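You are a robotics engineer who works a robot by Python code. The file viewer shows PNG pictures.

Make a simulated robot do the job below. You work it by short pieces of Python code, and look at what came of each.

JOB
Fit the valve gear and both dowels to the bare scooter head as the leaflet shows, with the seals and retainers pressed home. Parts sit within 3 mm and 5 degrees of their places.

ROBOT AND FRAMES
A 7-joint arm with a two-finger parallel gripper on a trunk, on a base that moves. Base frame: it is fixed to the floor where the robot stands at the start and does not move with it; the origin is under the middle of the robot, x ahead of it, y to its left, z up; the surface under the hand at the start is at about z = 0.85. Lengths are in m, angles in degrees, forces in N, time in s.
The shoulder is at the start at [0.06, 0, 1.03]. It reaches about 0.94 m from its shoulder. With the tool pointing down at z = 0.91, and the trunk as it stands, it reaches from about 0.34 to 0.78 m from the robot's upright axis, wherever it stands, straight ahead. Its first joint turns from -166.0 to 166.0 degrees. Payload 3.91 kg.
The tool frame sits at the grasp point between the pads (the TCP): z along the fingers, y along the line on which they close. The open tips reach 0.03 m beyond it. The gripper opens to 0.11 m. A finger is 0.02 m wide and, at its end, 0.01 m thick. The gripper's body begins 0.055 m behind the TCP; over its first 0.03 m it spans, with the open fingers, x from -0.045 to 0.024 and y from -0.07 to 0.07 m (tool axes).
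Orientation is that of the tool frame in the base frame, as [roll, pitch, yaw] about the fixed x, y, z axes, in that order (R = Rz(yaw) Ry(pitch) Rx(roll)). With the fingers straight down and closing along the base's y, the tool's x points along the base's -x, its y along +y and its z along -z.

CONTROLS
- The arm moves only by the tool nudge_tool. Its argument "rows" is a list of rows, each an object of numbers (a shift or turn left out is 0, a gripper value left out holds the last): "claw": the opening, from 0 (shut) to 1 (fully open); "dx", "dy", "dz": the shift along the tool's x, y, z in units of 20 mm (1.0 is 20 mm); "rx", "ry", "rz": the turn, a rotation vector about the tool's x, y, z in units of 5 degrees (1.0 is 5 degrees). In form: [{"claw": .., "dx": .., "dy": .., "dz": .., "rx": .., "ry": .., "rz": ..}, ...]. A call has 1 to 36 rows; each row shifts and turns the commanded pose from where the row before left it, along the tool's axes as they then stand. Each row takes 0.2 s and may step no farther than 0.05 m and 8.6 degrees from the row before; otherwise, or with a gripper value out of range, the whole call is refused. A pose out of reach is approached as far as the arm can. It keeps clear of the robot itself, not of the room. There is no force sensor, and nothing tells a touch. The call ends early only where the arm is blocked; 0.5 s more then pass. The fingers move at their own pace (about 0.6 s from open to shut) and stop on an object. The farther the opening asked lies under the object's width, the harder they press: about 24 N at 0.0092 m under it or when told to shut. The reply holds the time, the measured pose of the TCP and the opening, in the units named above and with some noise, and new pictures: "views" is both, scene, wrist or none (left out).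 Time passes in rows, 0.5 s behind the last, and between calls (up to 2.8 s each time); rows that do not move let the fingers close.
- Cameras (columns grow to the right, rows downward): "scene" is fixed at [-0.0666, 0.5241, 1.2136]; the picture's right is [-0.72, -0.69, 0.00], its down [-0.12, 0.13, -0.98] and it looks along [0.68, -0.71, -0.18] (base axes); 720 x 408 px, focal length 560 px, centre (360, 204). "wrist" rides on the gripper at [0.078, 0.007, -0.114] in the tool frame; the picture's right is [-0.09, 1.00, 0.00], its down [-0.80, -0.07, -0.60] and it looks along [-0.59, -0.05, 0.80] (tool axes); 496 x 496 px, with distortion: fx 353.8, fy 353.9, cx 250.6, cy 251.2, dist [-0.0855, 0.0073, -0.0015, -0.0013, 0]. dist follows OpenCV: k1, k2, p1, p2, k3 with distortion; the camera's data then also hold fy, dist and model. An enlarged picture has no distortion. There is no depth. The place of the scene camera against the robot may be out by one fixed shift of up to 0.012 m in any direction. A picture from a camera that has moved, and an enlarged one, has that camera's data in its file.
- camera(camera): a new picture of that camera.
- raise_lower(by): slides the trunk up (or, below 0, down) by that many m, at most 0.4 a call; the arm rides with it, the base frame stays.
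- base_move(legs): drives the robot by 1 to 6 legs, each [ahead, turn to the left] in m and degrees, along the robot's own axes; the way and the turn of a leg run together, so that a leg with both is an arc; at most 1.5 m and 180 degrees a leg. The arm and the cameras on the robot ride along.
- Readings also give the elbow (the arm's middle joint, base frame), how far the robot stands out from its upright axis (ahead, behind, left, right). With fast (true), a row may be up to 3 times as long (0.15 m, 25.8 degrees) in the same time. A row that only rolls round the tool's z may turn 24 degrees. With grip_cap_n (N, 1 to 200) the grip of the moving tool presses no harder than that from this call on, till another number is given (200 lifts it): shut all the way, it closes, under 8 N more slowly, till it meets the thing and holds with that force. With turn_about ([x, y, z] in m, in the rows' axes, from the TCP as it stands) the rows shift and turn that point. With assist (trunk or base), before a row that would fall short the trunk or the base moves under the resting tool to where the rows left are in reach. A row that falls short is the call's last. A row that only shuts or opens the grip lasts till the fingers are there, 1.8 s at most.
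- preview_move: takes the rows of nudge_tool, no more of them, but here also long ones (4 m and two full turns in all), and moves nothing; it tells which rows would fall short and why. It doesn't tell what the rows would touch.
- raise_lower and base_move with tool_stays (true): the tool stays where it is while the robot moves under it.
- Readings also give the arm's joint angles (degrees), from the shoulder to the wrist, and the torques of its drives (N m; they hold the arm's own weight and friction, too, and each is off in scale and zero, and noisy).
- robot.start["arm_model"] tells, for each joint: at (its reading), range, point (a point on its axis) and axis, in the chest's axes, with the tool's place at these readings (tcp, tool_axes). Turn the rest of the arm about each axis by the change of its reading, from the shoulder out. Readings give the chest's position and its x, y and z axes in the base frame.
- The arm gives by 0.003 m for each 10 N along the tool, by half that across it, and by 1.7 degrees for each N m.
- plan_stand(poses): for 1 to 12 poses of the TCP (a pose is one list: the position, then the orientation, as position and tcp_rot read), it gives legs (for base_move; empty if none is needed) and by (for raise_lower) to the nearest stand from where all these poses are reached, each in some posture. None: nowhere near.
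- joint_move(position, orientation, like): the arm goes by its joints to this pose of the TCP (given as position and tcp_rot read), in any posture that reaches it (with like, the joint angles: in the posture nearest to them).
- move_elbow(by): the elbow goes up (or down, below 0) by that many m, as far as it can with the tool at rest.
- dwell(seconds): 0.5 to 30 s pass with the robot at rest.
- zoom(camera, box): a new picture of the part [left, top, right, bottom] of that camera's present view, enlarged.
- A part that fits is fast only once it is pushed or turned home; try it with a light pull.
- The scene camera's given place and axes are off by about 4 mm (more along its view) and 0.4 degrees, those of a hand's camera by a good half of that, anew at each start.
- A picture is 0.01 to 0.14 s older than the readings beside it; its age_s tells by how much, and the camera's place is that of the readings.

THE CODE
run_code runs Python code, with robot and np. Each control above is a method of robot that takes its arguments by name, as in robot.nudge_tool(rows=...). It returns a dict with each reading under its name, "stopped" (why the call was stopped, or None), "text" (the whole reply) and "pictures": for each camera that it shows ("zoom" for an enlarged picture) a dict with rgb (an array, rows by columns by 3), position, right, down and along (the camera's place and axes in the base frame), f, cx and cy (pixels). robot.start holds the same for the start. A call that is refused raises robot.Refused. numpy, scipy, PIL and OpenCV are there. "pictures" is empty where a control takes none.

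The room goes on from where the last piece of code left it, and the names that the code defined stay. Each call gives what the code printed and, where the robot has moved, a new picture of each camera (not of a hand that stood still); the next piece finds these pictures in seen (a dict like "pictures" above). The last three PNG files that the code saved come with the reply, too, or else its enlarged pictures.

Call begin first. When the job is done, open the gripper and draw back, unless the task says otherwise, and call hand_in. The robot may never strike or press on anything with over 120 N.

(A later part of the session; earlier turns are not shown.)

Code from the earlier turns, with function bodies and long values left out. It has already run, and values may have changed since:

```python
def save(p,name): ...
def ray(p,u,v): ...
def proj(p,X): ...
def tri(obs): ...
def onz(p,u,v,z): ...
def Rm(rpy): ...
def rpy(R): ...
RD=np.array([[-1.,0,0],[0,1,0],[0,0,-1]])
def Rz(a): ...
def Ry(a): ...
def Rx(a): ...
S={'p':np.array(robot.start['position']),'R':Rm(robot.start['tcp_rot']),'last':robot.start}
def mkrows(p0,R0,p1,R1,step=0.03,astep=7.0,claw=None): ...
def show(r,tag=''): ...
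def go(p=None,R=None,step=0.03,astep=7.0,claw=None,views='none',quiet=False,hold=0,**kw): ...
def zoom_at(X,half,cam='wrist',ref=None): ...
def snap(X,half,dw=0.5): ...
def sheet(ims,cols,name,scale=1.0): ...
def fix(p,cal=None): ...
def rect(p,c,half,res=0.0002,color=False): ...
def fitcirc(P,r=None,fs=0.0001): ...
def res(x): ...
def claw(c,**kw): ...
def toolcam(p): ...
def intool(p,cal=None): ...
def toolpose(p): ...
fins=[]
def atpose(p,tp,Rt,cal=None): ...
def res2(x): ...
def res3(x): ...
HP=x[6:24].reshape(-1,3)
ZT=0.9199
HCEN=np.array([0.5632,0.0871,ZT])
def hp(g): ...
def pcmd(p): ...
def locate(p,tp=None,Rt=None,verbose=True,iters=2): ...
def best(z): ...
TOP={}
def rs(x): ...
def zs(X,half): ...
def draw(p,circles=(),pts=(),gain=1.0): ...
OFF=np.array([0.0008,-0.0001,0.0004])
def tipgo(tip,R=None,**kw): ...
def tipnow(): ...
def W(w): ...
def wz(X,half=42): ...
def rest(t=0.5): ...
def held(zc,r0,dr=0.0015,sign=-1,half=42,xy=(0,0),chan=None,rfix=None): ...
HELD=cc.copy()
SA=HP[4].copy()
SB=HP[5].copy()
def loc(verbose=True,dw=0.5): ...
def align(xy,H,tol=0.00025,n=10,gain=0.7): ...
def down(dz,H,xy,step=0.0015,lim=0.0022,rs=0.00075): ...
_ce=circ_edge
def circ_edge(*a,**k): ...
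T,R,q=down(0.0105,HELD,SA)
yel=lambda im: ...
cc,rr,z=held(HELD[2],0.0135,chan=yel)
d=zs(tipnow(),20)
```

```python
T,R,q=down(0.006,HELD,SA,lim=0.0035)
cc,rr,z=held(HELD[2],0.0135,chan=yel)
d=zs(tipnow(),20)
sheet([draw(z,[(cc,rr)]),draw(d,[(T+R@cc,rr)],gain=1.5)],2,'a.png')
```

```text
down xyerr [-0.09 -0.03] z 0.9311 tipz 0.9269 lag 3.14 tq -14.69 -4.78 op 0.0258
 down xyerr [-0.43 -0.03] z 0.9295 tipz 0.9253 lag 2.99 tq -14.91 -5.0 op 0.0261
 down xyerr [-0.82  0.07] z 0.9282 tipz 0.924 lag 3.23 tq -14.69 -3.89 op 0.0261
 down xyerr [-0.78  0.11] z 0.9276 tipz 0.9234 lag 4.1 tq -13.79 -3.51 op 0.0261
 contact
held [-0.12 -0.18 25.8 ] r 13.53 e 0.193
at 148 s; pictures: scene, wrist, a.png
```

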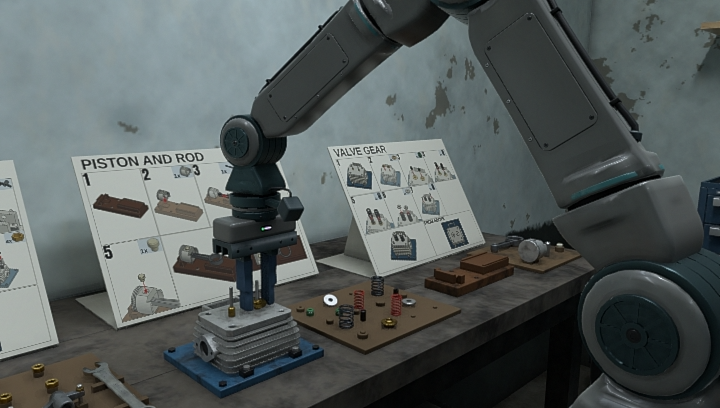

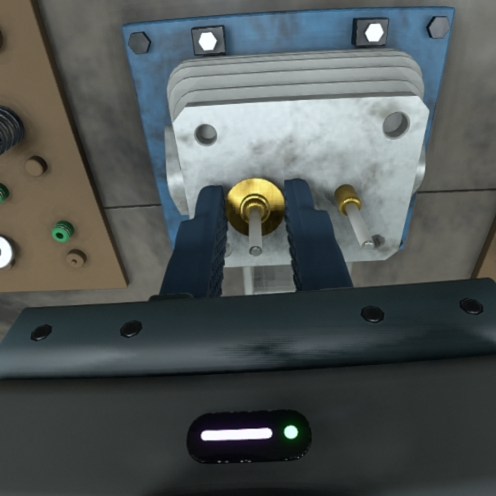

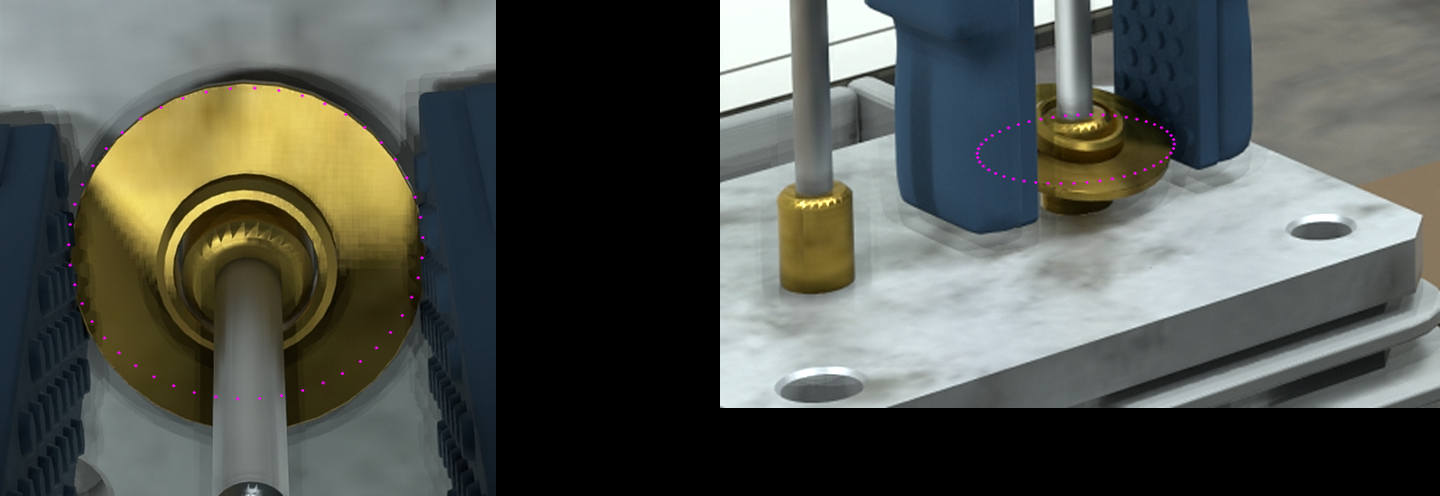

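```python
go(S['p']+[0,0,0.003],step=0.001);T,R,q=loc()
a=zs([SA[0],SA[1],0.93],20)
r=claw(W(0.033));rest(1.0)
b=zs([SA[0],SA[1],0.93],20)
z=wz([SA[0],SA[1],0.925])
sheet([draw(a,gain=1.5),draw(b,gain=1.5),z],2,'a.png')
```

```text
t 148.8 pos [0.564, 0.0662, 0.9541] rot [-179.9, 0.4, -179.8] open 0.0261 err_mm [ 1.8 -0.   1.8] stopped None
loc n 34 med 0.041 true [0.5638 0.0661 0.9533] true-cmd [ 1.6  -0.16  1.03] rot [-0.03 -0.02  0.25]
at 151 s; pictures: scene, wrist, a.png
```

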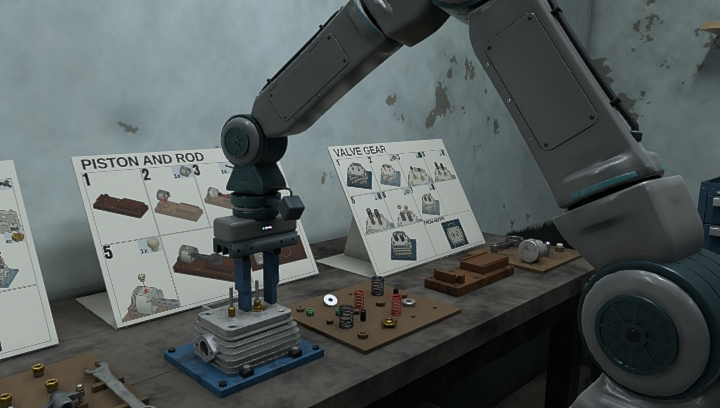

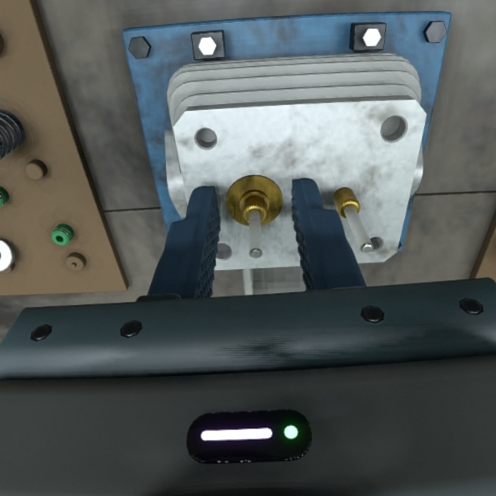

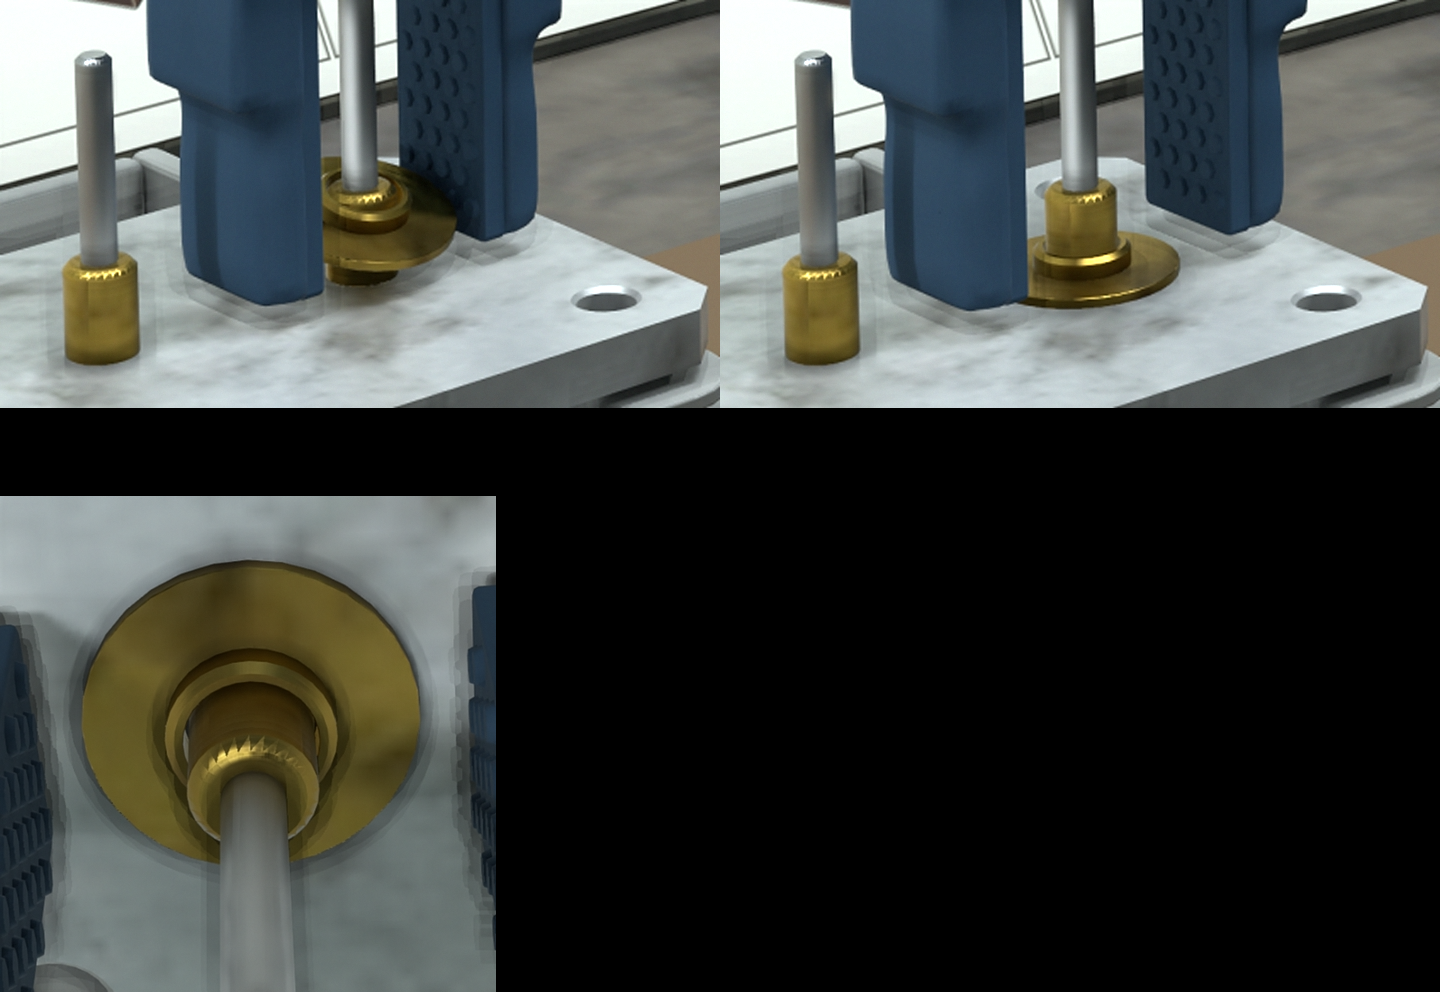

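```python
t=tipnow();tipgo([t[0],t[1],0.94],step=0.004);tipgo([t[0],t[1],0.99],step=0.012)
c=TOP['seat2']
tipgo([c[0],c[1],0.99],RD,claw=W(0.036),step=0.025)
tipgo([c[0],c[1],0.91],step=0.02)
tipgo([c[0],c[1],0.876],step=0.008);rest()
z=wz(c);cf=c.copy();cf[2]=0.8654
P=circ_edge(z,cf,0.0135,0.002,sign=-1);cc,rr,e=fitcirc(P);print(cc,rr,e,tipnow())
assert np.linalg.norm(cc[:2]-c[:2])<0.002 and abs(rr-0.0135)<0.0003
tipgo([cc[0],cc[1],0.8612],step=0.004);rest()
r=claw(0.0,grip_cap_n=15);show(rest())
tipgo([cc[0],cc[1],0.885],step=0.005);r=rest();show(r)
HELD,rr,z2_=held(0.03-0.0042,0.0135,chan=yel)
d=zs(tipnow(),20)
sheet([draw(z2_,[(HELD,rr)]),draw(d,[(S['p']+OFF+S['R']@HELD,rr)],gain=1.5)],2,'a.png')
```

```text
t 152.5 pos [0.5619, 0.0655, 0.9709] rot [179.8, 0.1, -179.8] open 0.0328 err_mm [-0.3 -0.7  1.3] stopped None
 t 153.9 pos [0.5608, 0.0675, 1.0211] rot [179.8, 0.1, -179.8] open 0.0328 err_mm [-1.4  1.3  1.5] stopped None
 t 156.1 pos [0.4812, -0.1282, 1.0221] rot [179.7, 0.1, -179.7] open 0.0357 err_mm [-1.9  2.5  2.5] stopped None
 t 157.4 pos [0.483, -0.1299, 0.9413] rot [179.8, 0.0, -179.7] open 0.0357 err_mm [-0.1  0.8  1.7] stopped None
 t 158.8 pos [0.4829, -0.1306, 0.9076] rot [179.8, 0.1, -179.8] open 0.0357 err_mm [-0.2  0.1  2. ] stopped None
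[ 0.4846 -0.1315  0.8654] 0.013491775303928763 2.0829439134653974e-05 [ 0.4839 -0.1308  0.876 ]
 t 160.5 pos [0.4855, -0.1324, 0.8919] rot [179.8, 0.0, -179.8] open 0.0357 err_mm [ 1.7 -1.   1.1] stopped None
 t 162.5 pos [0.4857, -0.1323, 0.892] rot [179.8, 0.1, -179.7] open 0.0261 err_mm [ 1.9 -0.9  1.2] stopped None
 t 164.0 pos [0.4857, -0.132, 0.9167] rot [179.8, 0.1, -179.8] open 0.0261 err_mm [ 1.9 -0.6  2.1] stopped None
 t 164.5 pos [0.4855, -0.1321, 0.9165] rot [179.8, 0.1, -179.7] open 0.0261 err_mm [ 1.7 -0.7  1.9] stopped None
held [ 1.12  0.02 25.8 ] r 13.66 e 0.082
at 164 s; pictures: scene, wrist, a.png
```

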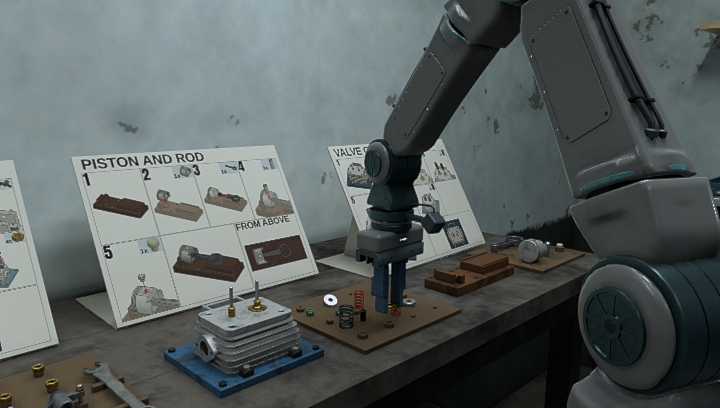

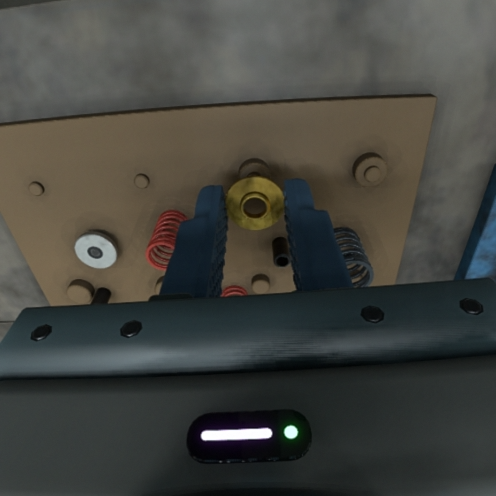

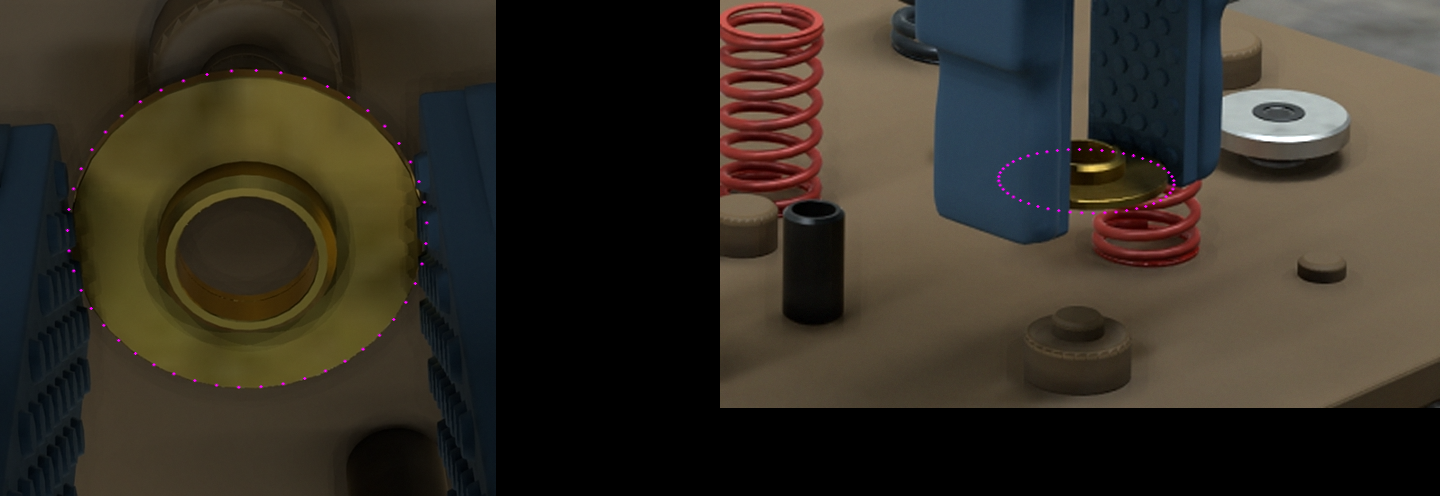

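```python
def bydepth(cc,rr,rtrue):
    o=intool(fins[0])['position'];return o+(cc-o)*rtrue/rr
cc,rr,z=held(0.03-0.0042,0.0135,xy=(0.0008,0),dr=0.001);HELD=bydepth(cc,rr,0.0135);print(HELD*1000)
HELD=(HELD+cc)/2
t=tipnow();tipgo([t[0],t[1],0.99],step=0.02)
tx=SB[:2]-(RD@HELD)[:2]
tipgo([tx[0],tx[1],0.99],step=0.025)
tipgo([tx[0],tx[1],0.966],step=0.006)
T,R,q=align(SB,HELD,0.0007)
go(S['p']-[0,0,(T+R@HELD)[2]-0.9365],step=0.003)
T,R,q=align(SB,HELD,0.0004,n=6)
z=wz([SB[0],SB[1],0.935])
d=zs(tipnow(),20)
sheet([z,draw(d,[(T+R@HELD,0.0135),([SB[0],SB[1],ZT],0.005)],gain=1.5)],2,'a.png')
```

```text
held [ 0.77  0.   25.8 ] r 13.36 e 0.047
[-0.0546 -0.0543 27.277 ]
 t 166.1 pos [0.484, -0.1308, 1.022] rot [179.7, 0.0, -179.8] open 0.0261 err_mm [0.2 0.6 2.4] stopped None
 t 168.8 pos [0.5647, 0.1084, 1.0226] rot [179.8, 0.0, -179.8] open 0.0261 err_mm [0.6 0.3 3. ] stopped None
 t 170.0 pos [0.5648, 0.1089, 0.9991] rot [179.8, 0.0, -179.8] open 0.0261 err_mm [0.7 0.8 3.5] stopped None
 align 0 err [-0.41 -0.46] z 0.9714 dz 2.33
 t 173.2 pos [0.5655, 0.1087, 0.9638] rot [179.8, 0.1, -179.7] open 0.0261 err_mm [1.4 0.6 3.1] stopped None
 align 0 err [ 0.37 -0.62] z 0.9367 dz 2.58
 align 1 err [0.37 0.64] z 0.9367 dz 2.54
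 align 2 err [-0.43 -0.11] z 0.9365 dz 2.33
 align 3 err [0.23 0.44] z 0.9364 dz 2.22
 align 4 err [ 0.83 -0.37] z 0.9362 dz 2.05
 align 5 err [0.1  0.23] z 0.9361 dz 1.96
at 178 s; pictures: scene, wrist, a.png
```

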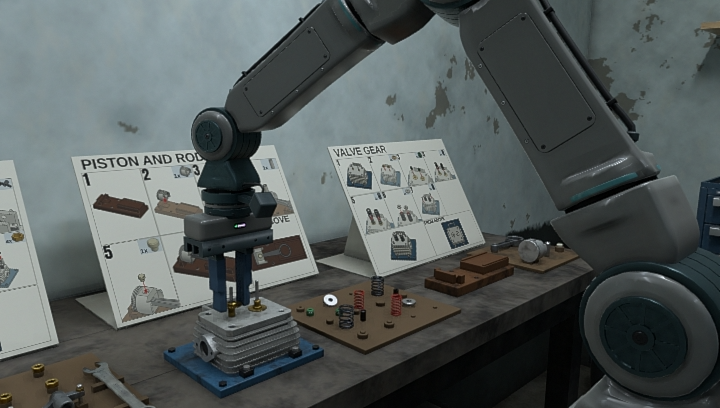

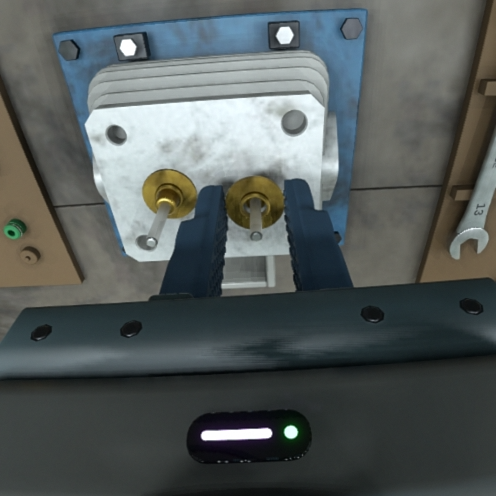

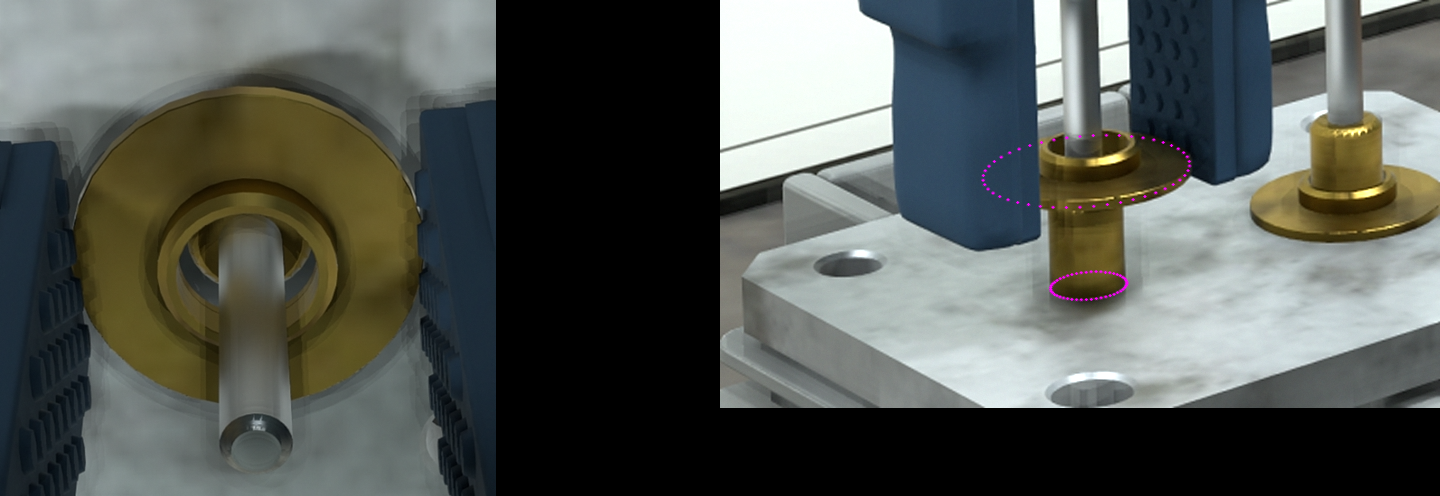

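```python
def down(dz,H,xy,step=0.0015,lim=0.0012,rs=0.0015,gain=0.5,lag0=None):
    T,R,q=loc(False,0);lag0=(T-S['p'])[2] if lag0 is None else lag0
    n=int(np.ceil(abs(dz)/step-1e-9))
    for i in range(n):
        e=np.array(xy[:2])-(T+R@H)[:2]
        go(S['p']+[gain*e[0],gain*e[1],-dz/n],step=rs+0.0005,quiet=True);T,R,q=loc(False);pt=T+R@H;lag=(T-S['p'])[2]-lag0
        print(' down','xyerr',((np.array(xy[:2])-pt[:2])*1000).round(2),'z',round(pt[2],4),'tipz',round((T+0.03*R[:,2])[2],4),'lag',round(lag*1000,2),'tq',S['last']['joint torques'][1],S['last']['joint torques'][3],'op',S['last']['opening'])
        if lag>lim: print(' contact');break
    return T,R,q
T,R,q=down(0.009,HELD,SB,step=0.0023,rs=0.0023)
z=wz([SB[0],SB[1],0.928])
d=zs([SB[0],SB[1],0.93],20)
sheet([z,draw(d,[(T+R@HELD,0.0135)],gain=1.5)],2,'a.png')
```

```text
down xyerr [0.06 0.12] z 0.934 tipz 0.9305 lag 0.12 tq -18.02 -7.11 op 0.0261
 down xyerr [-0.49 -0.14] z 0.9314 tipz 0.9279 lag -0.25 tq -17.6 -6.5 op 0.0261
 down xyerr [-0.51 -0.22] z 0.9292 tipz 0.9258 lag -0.15 tq -18.07 -7.08 op 0.0261
 down xyerr [-0.52 -0.27] z 0.9272 tipz 0.9237 lag 0.07 tq -17.83 -6.13 op 0.0261
at 183 s; pictures: scene, wrist, a.png
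```

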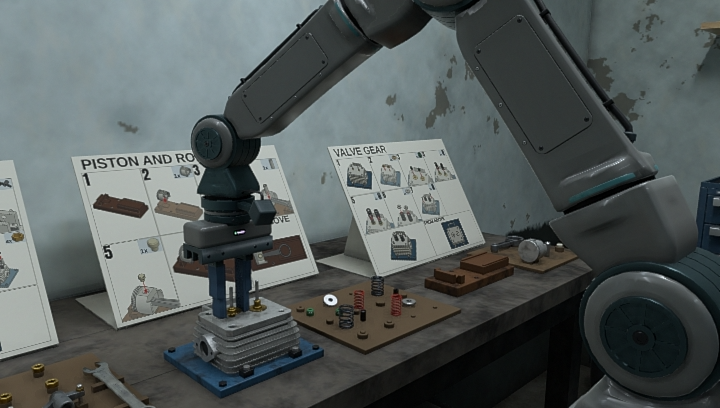

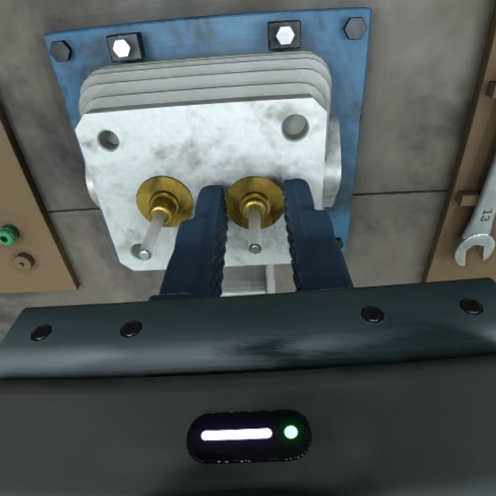

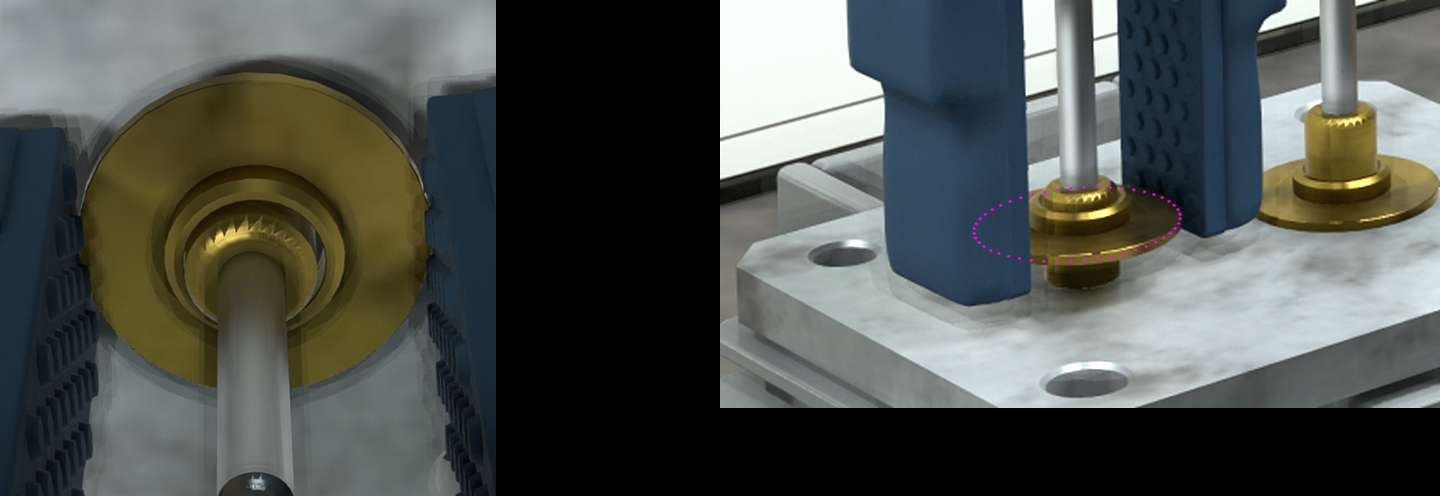

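```python
T,R,q=down(0.0018,HELD,SB,step=0.002,rs=0.002)
claw(W(0.032));rest(0.8)
T,R,q=loc()
go(S['p']+[0,0,0.015],step=0.004);go(S['p']+[0,0,0.05],step=0.012)
T,R,q=loc();OFF=T-S['p'];print(OFF)
a=zs(HCEN+[0,0,0.015],20)
c=TOP['seal1']
tipgo([c[0],c[1],0.99],RD,claw=W(0.024),step=0.025)
tipgo([c[0],c[1],0.91],step=0.02)
tipgo([c[0],c[1],0.874],step=0.008);rest()
z=wz(c,35)
sheet([draw(a,gain=1.3),draw(z,[([c[0],c[1],0.8672],0.0027),([c[0],c[1],0.857],0.0065)],[tipnow()],1.5),draw(zs(c,22),pts=[tipnow()],gain=1.5)],2,'a.png')
```

```text
down xyerr [-0.43 -0.  ] z 0.925 tipz 0.9215 lag -0.39 tq -17.13 -6.31 op 0.0261
loc n 30 med 0.043 true [0.5647 0.1087 0.9514] true-cmd [0.29 0.8  1.51] rot [-0.07 -0.3   0.07]
 t 186.7 pos [0.5642, 0.1081, 0.9676] rot [179.9, 0.1, -179.8] open 0.0319 err_mm [-0.2  0.2  2.7] stopped None
 t 188.1 pos [0.5646, 0.1089, 1.0176] rot [179.9, 0.2, -179.8] open 0.0319 err_mm [0.2 1.  2.7] stopped None
loc n 47 med 0.021 true [0.5647 0.1086 1.017 ] true-cmd [0.31 0.61 2.12] rot [ 0.02 -0.04  0.19]
[0.0003 0.0006 0.0021]
 t 190.7 pos [0.6091, -0.0747, 1.0214] rot [179.8, 0.1, -179.7] open 0.0241 err_mm [-0.2  0.   3.5] stopped None
 t 192.0 pos [0.6095, -0.0748, 0.9387] rot [179.8, 0.0, -179.5] open 0.0241 err_mm [ 0.2 -0.1  0.8] stopped None
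 t 193.5 pos [0.609, -0.0732, 0.9035] rot [179.9, 0.2, -179.6] open 0.0241 err_mm [-0.3  1.5  1.6] stopped None
at 194 s; pictures: scene, wrist, a.png
```

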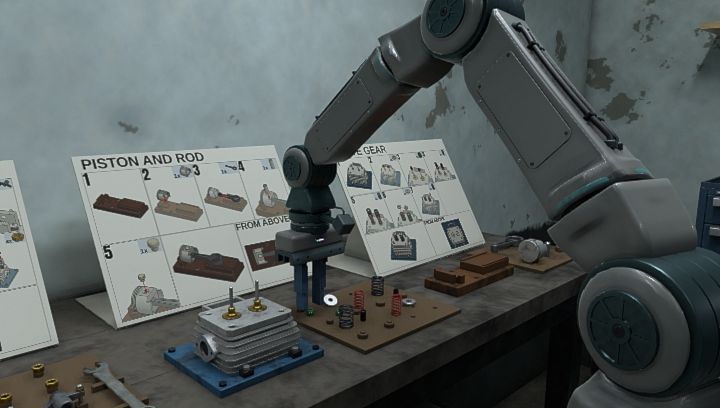

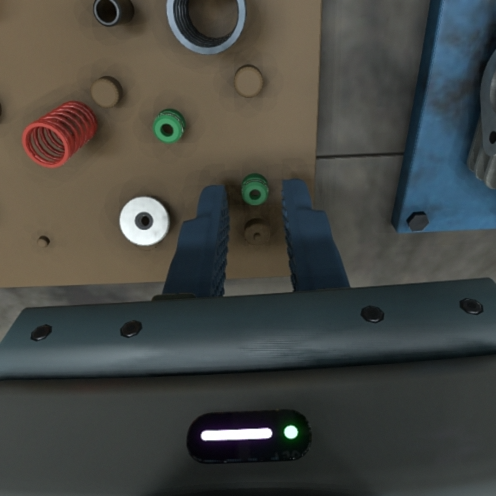

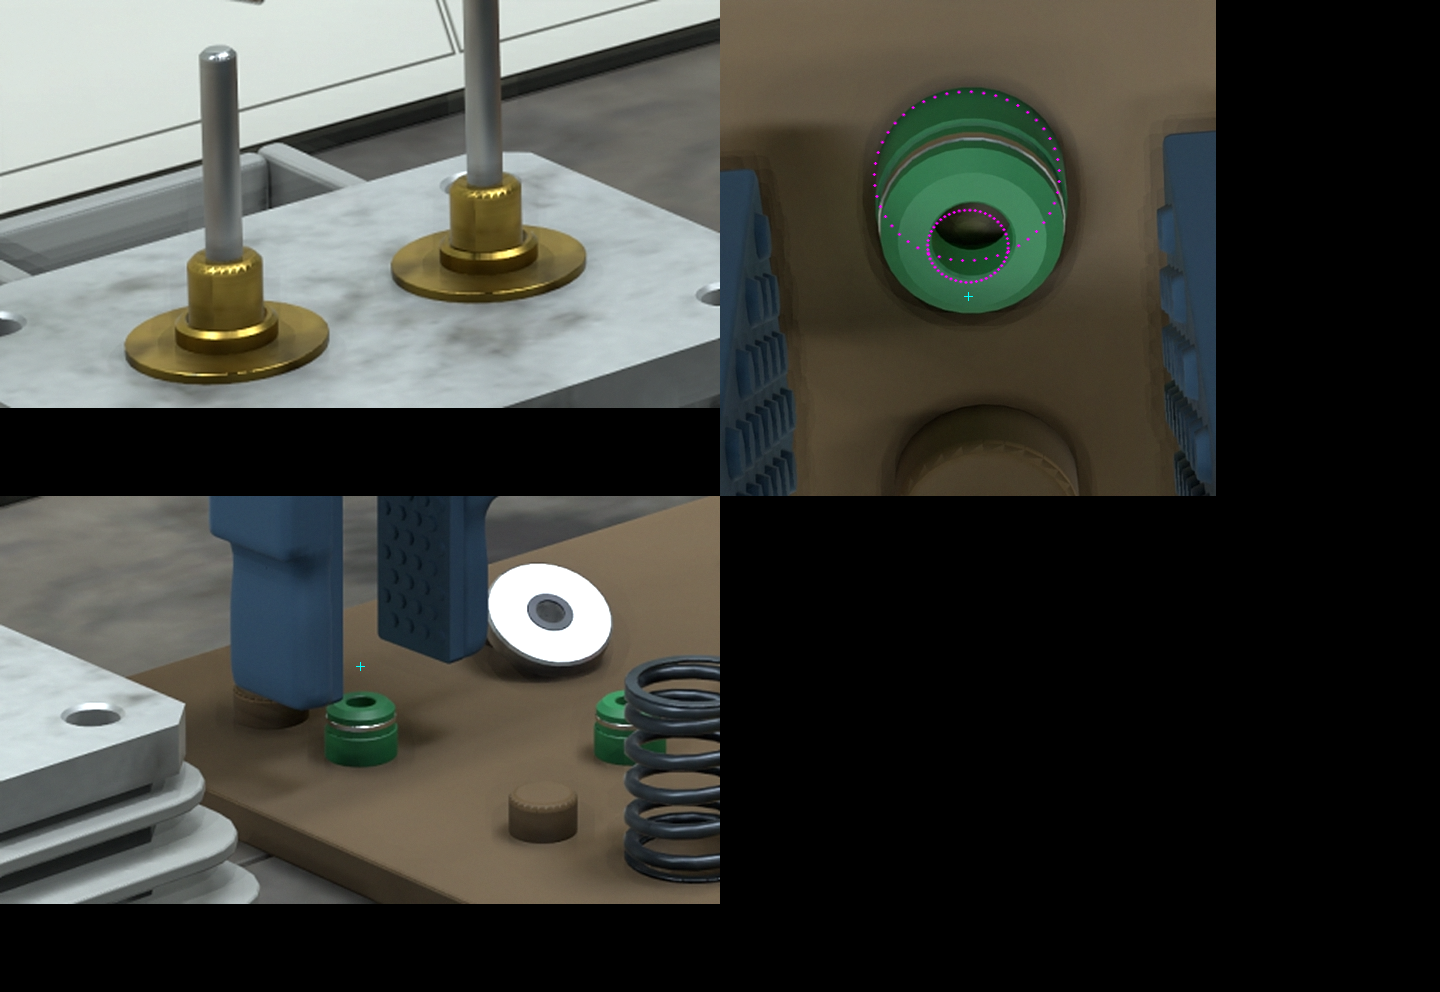

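```python
def best(z): return atpose(z,(S['p']+OFF+np.array(S['last']['position'])+toolpose(z)[0])/3,S['R'])
tipgo([c[0]-0.0003,c[1]+0.0002,0.8597],step=0.004);rest()
a=zs(c,17)
r=claw(0.0,grip_cap_n=12);show(rest())
r=claw(0.0,grip_cap_n=200);show(rest())
b=zs(c,17)
tipgo([c[0],c[1],0.90],step=0.006);r=rest();show(r)
def hz(zc,half=24,xy=(0,0)):
    ref=intool(robot.camera(camera='wrist')['pictures']['wrist'])
    return intool(zoom_at([xy[0],xy[1],zc],half,ref=ref))
z=hz(0.027)
sheet([draw(a,gain=1.5),draw(b,gain=1.5),draw(z,[([0,0,0.0225],0.0028),([0,0,0.0327],0.0066)],gain=1.8),draw(zs(tipnow(),17),gain=1.5)],2,'a.png')
```

```text
t 195.2 pos [0.6104, -0.0736, 0.8894] rot [179.9, 0.1, -179.6] open 0.0241 err_mm [1.4 0.9 1.8] stopped None
 t 197.6 pos [0.6105, -0.0735, 0.8893] rot [179.9, 0.1, -179.7] open 0.0124 err_mm [1.5 1.  1.7] stopped None
 t 198.6 pos [0.6106, -0.0734, 0.8891] rot [179.9, 0.1, -179.6] open 0.0119 err_mm [1.6 1.1 1.5] stopped None
 t 200.4 pos [0.6094, -0.074, 0.93] rot [179.9, 0.1, -179.6] open 0.0119 err_mm [0.1 0.7 2.1] stopped None
 t 200.9 pos [0.609, -0.0738, 0.9301] rot [179.9, 0.1, -179.7] open 0.0119 err_mm [-0.3  0.9  2.2] stopped None
at 201 s; pictures: scene, wrist, a.png
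```

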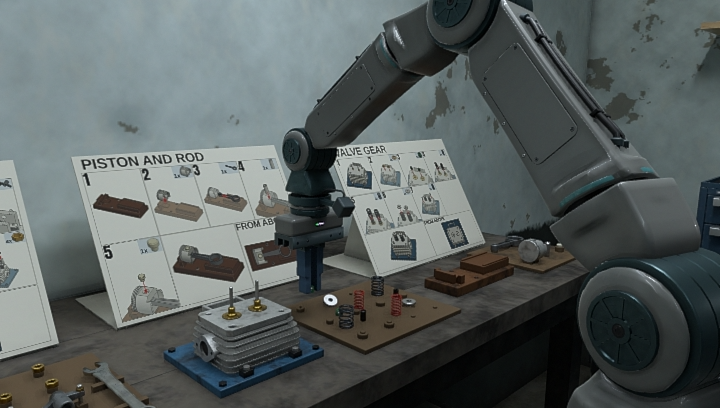

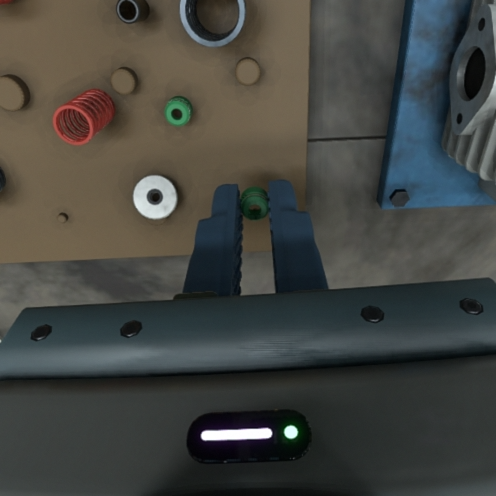

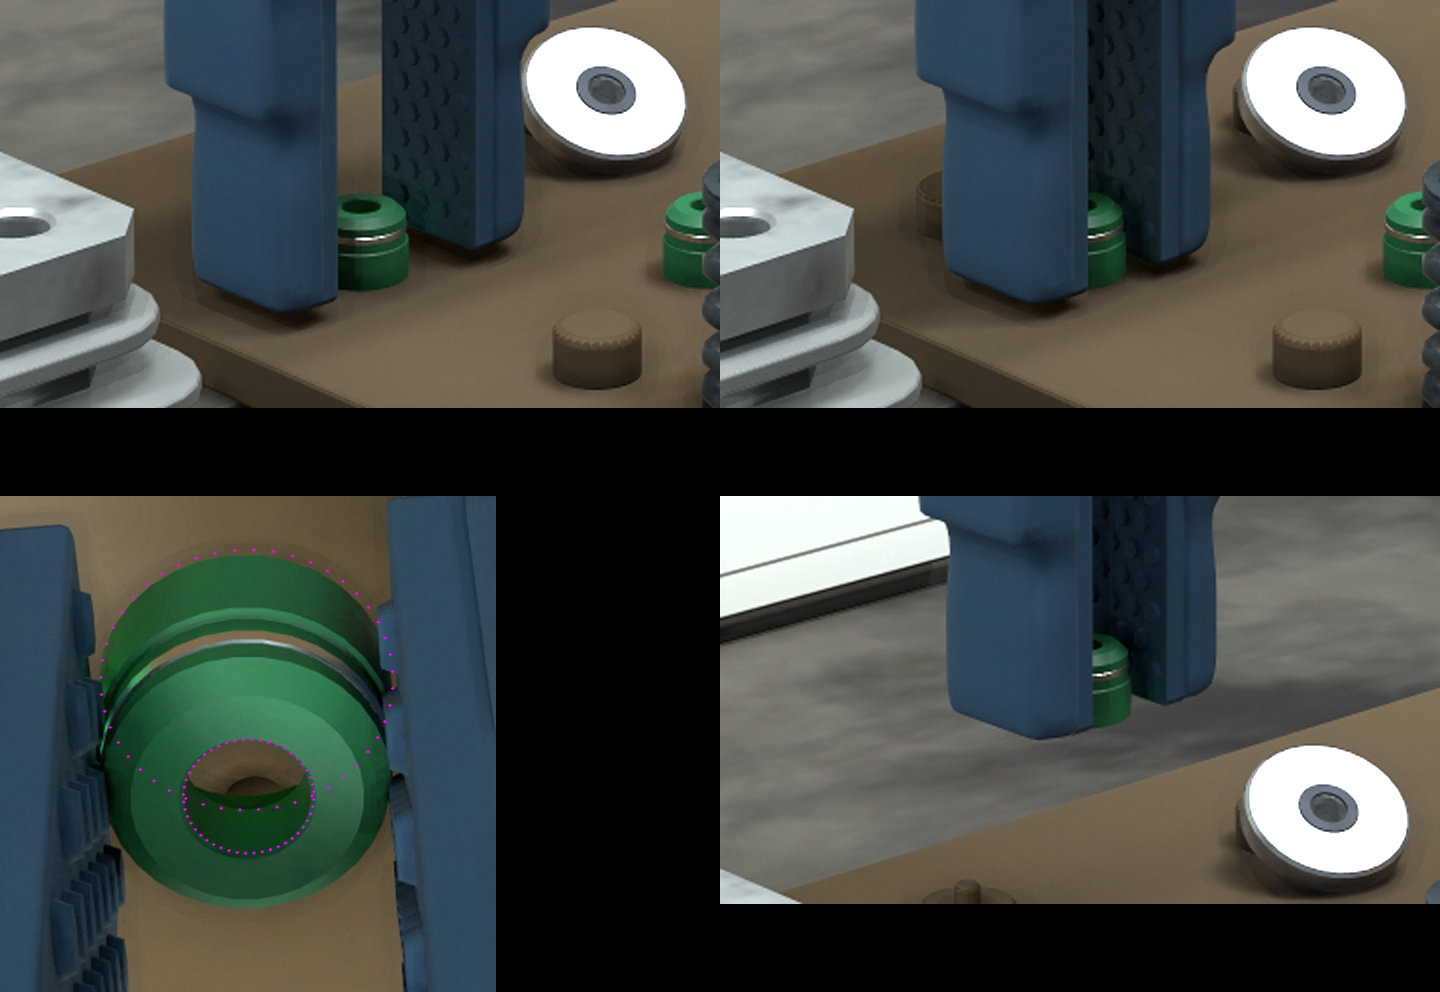

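```python
grn=lambda im: im[...,1]
def fithole(z,c0,r0,dr=0.0005,sign=1,chan=None):
    P=circ_edge(z,c0,r0,dr,sign=sign,chan=chan);cc,rr,e=fitcirc(P);print('hole',(cc*1000).round(2),round(rr*1000,2),round(e*1000,3));return cc,rr
cc,rr=fithole(z,[-0.0001,0,0.0225],0.0029,chan=grn)
HELD=cc.copy()
t=tipnow();tipgo([t[0],t[1],0.995],step=0.02)
tx=SA[:2]-(RD@HELD)[:2]
tipgo([tx[0],tx[1],0.995],step=0.025)
tipgo([tx[0],tx[1],0.967],step=0.005)
T,R,q=align(SA,HELD,0.0004,n=6)
zz=wz([SA[0],SA[1],0.965],30)
d=zs([SA[0],SA[1],0.963],17)
bot=HELD+[0,0,0.0102]
sheet([draw(z,[(cc,rr)],gain=1.8),draw(d,[(T+R@HELD,rr),(T+R@bot,0.0065),(SA-[0,0,0.001],0.0025)],gain=1.5),zz],2,'a.png')
```

```text
hole [-0.13 -0.03 22.5 ] 2.91 0.042
 t 202.4 pos [0.6065, -0.0741, 1.0261] rot [179.9, 0.1, -179.6] open 0.0119 err_mm [-2.8  0.6  3.2] stopped None
 t 204.1 pos [0.5621, 0.0671, 1.0259] rot [179.9, 0.1, -179.6] open 0.0119 err_mm [-1.1  1.6  3. ] stopped None
 t 205.8 pos [0.5635, 0.0665, 0.9984] rot [179.9, 0.1, -179.7] open 0.0119 err_mm [0.3 1.  3.5] stopped None
 align 0 err [0.48 0.31] z 0.9754 dz 3.06
 align 1 err [-0.28 -0.52] z 0.9753 dz 2.96
 align 2 err [0.39 0.08] z 0.9752 dz 2.87
at 208 s; pictures: scene, wrist, a.png
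```

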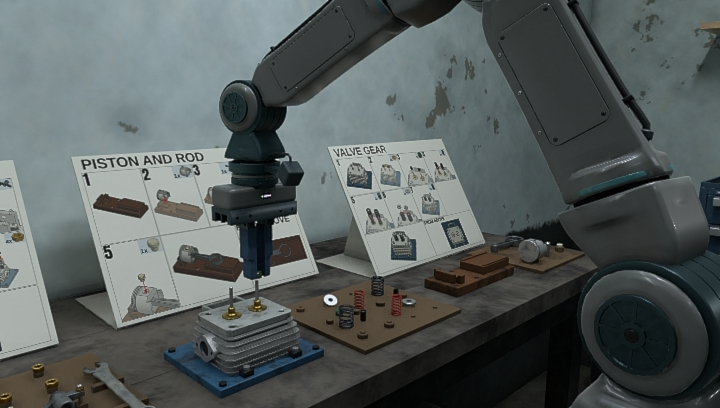

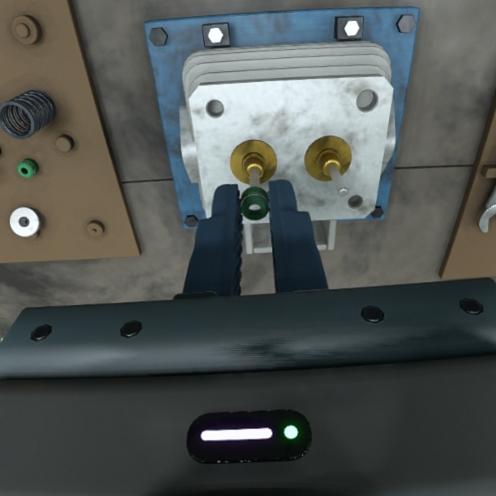

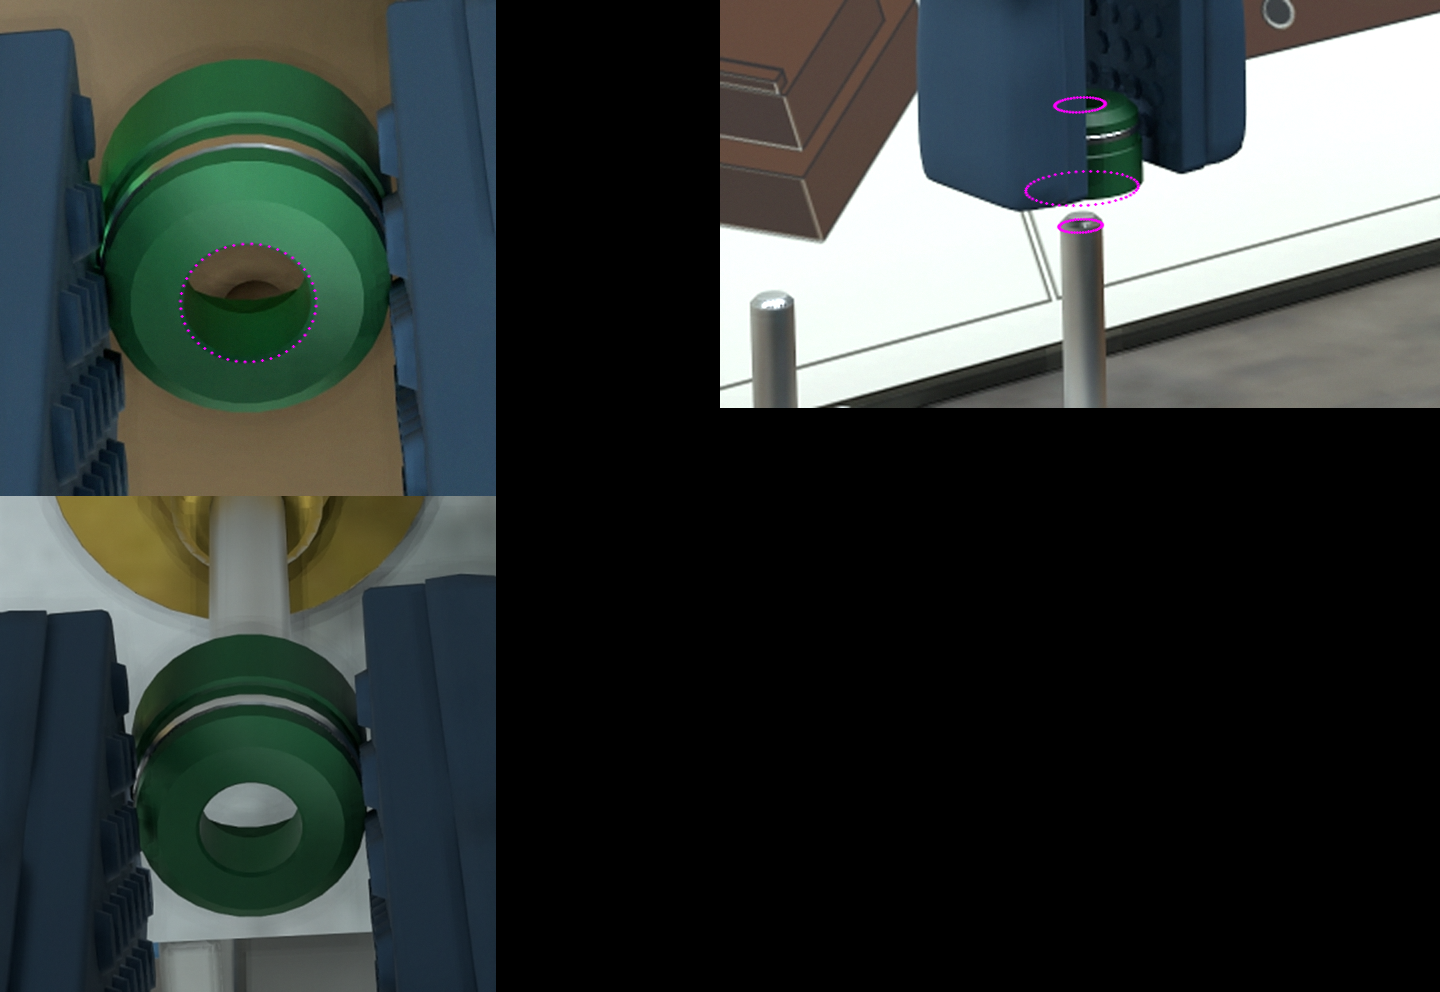

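```python
CAMT=intool(fins[0])['position']
def atdepth(cc,zc): return CAMT+(cc-CAMT)*(zc-CAMT[2])/(cc[2]-CAMT[2])
HELD=atdepth(cc,0.0219);print(HELD*1000)
T,R,q=down(0.0095,HELD,SA,step=0.0032,rs=0.0032,gain=0.6)
T,R,q=align(SA,HELD,0.0004,n=5)
zz=atpose(wz([SA[0],SA[1],0.963],22),T,R)
d=zs([SA[0],SA[1],0.960],17)
sheet([draw(zz,[(T+R@HELD,rr),(SA,0.0017)],gain=1.5),draw(d,[(T+R@HELD,rr),(T+R@(HELD+[0,0,0.0102]),0.0065)],gain=1.5)],2,'a.png')
```

```text
[ 0.2174 -0.0041 21.9   ]
 down xyerr [ 0.38 -0.39] z 0.9722 tipz 0.9641 lag -0.5 tq -16.99 -7.59 op 0.0119
 down xyerr [ 0.3  -0.57] z 0.9696 tipz 0.9615 lag 0.05 tq -17.01 -7.43 op 0.0119
 down xyerr [0.26 0.8 ] z 0.9664 tipz 0.9583 lag 0.07 tq -17.38 -7.45 op 0.0119
 align 0 err [0.25 0.77] z 0.9665 dz 3.01
 align 1 err [ 0.17 -0.71] z 0.9663 dz 2.87
 align 2 err [0.09 0.67] z 0.9662 dz 2.77
 align 3 err [ 0.74 -0.04] z 0.9662 dz 2.72
 align 4 err [-0.  -0.8] z 0.966 dz 2.56
at 216 s; pictures: scene, wrist, a.png
```

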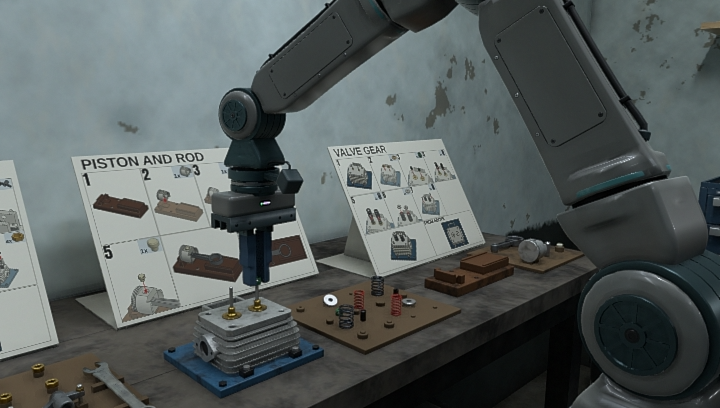

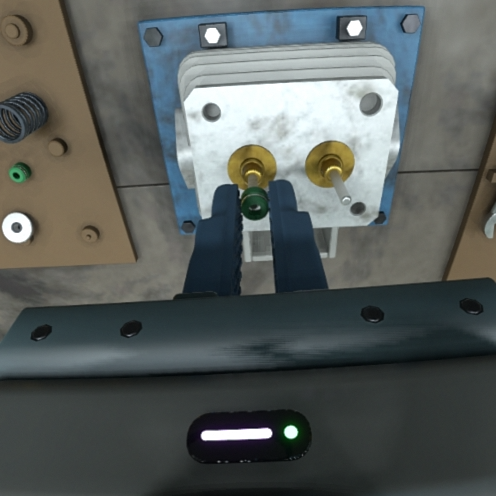

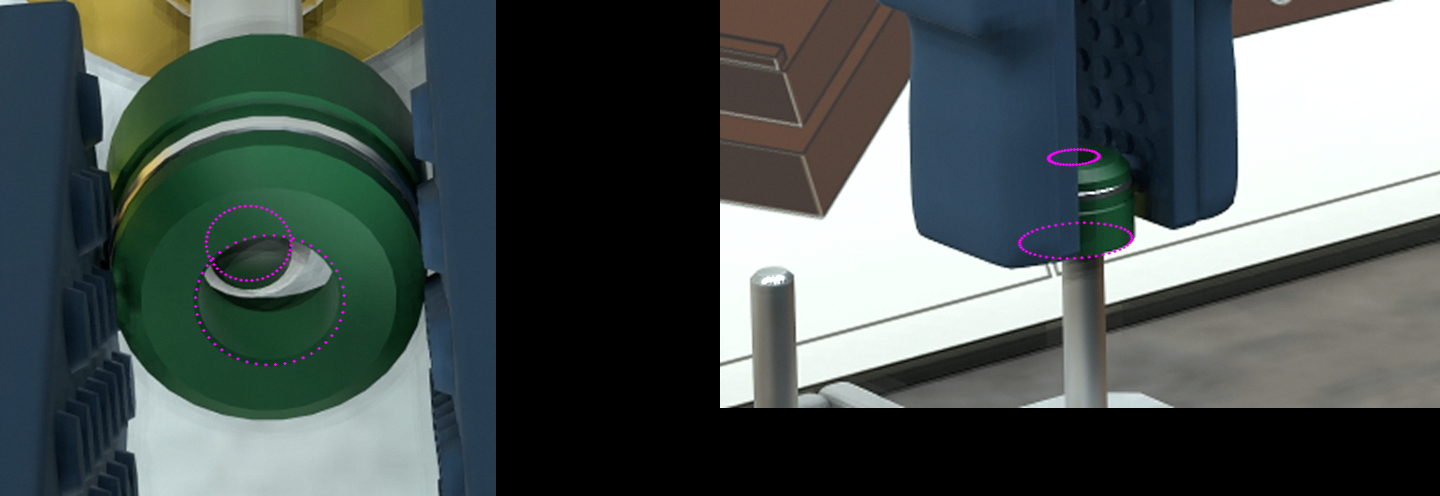

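```python
T,R,q=align(SA,HELD,0.0004,n=12,gain=0.35)
e=SA[:2]-(T+R@HELD)[:2]
if np.linalg.norm(e)<0.00055:
    T,R,q=down(0.008,HELD,SA,step=0.002,rs=0.002,gain=0.2)
zz=atpose(wz([SA[0],SA[1],0.960],22),T,R)
d=zs([SA[0],SA[1],0.957],17)
sheet([draw(zz,[(T+R@HELD,rr),(SA,0.0017)],gain=1.5),draw(d,[(T+R@HELD,rr),(T+R@(HELD+[0,0,0.0102]),0.0065)],gain=1.5)],2,'a.png')
```

```text
align 0 err [-0.01 -0.81] z 0.9661 dz 2.6
 align 1 err [-0.07  0.6 ] z 0.9659 dz 2.47
 align 2 err [-0.03  0.57] z 0.9659 dz 2.47
 align 3 err [ 0.55 -0.24] z 0.9658 dz 2.35
 align 4 err [-0.16  0.41] z 0.9657 dz 2.25
 align 5 err [-0.25  0.31] z 0.9667 dz 3.2
 down xyerr [-0.81 -0.36] z 0.9648 tipz 0.9567 lag 0.13 tq -16.71 -7.11 op 0.0119
 down xyerr [-0.65 -0.31] z 0.9627 tipz 0.9546 lag 0.01 tq -17.25 -7.55 op 0.0119
 down xyerr [-0.61 -0.31] z 0.9606 tipz 0.9525 lag -0.08 tq -17.09 -7.29 op 0.0119
 down xyerr [-0.56 -0.35] z 0.958 tipz 0.9499 lag -0.72 tq -17.12 -7.38 op 0.0119
at 225 s; pictures: scene, wrist, a.png
```

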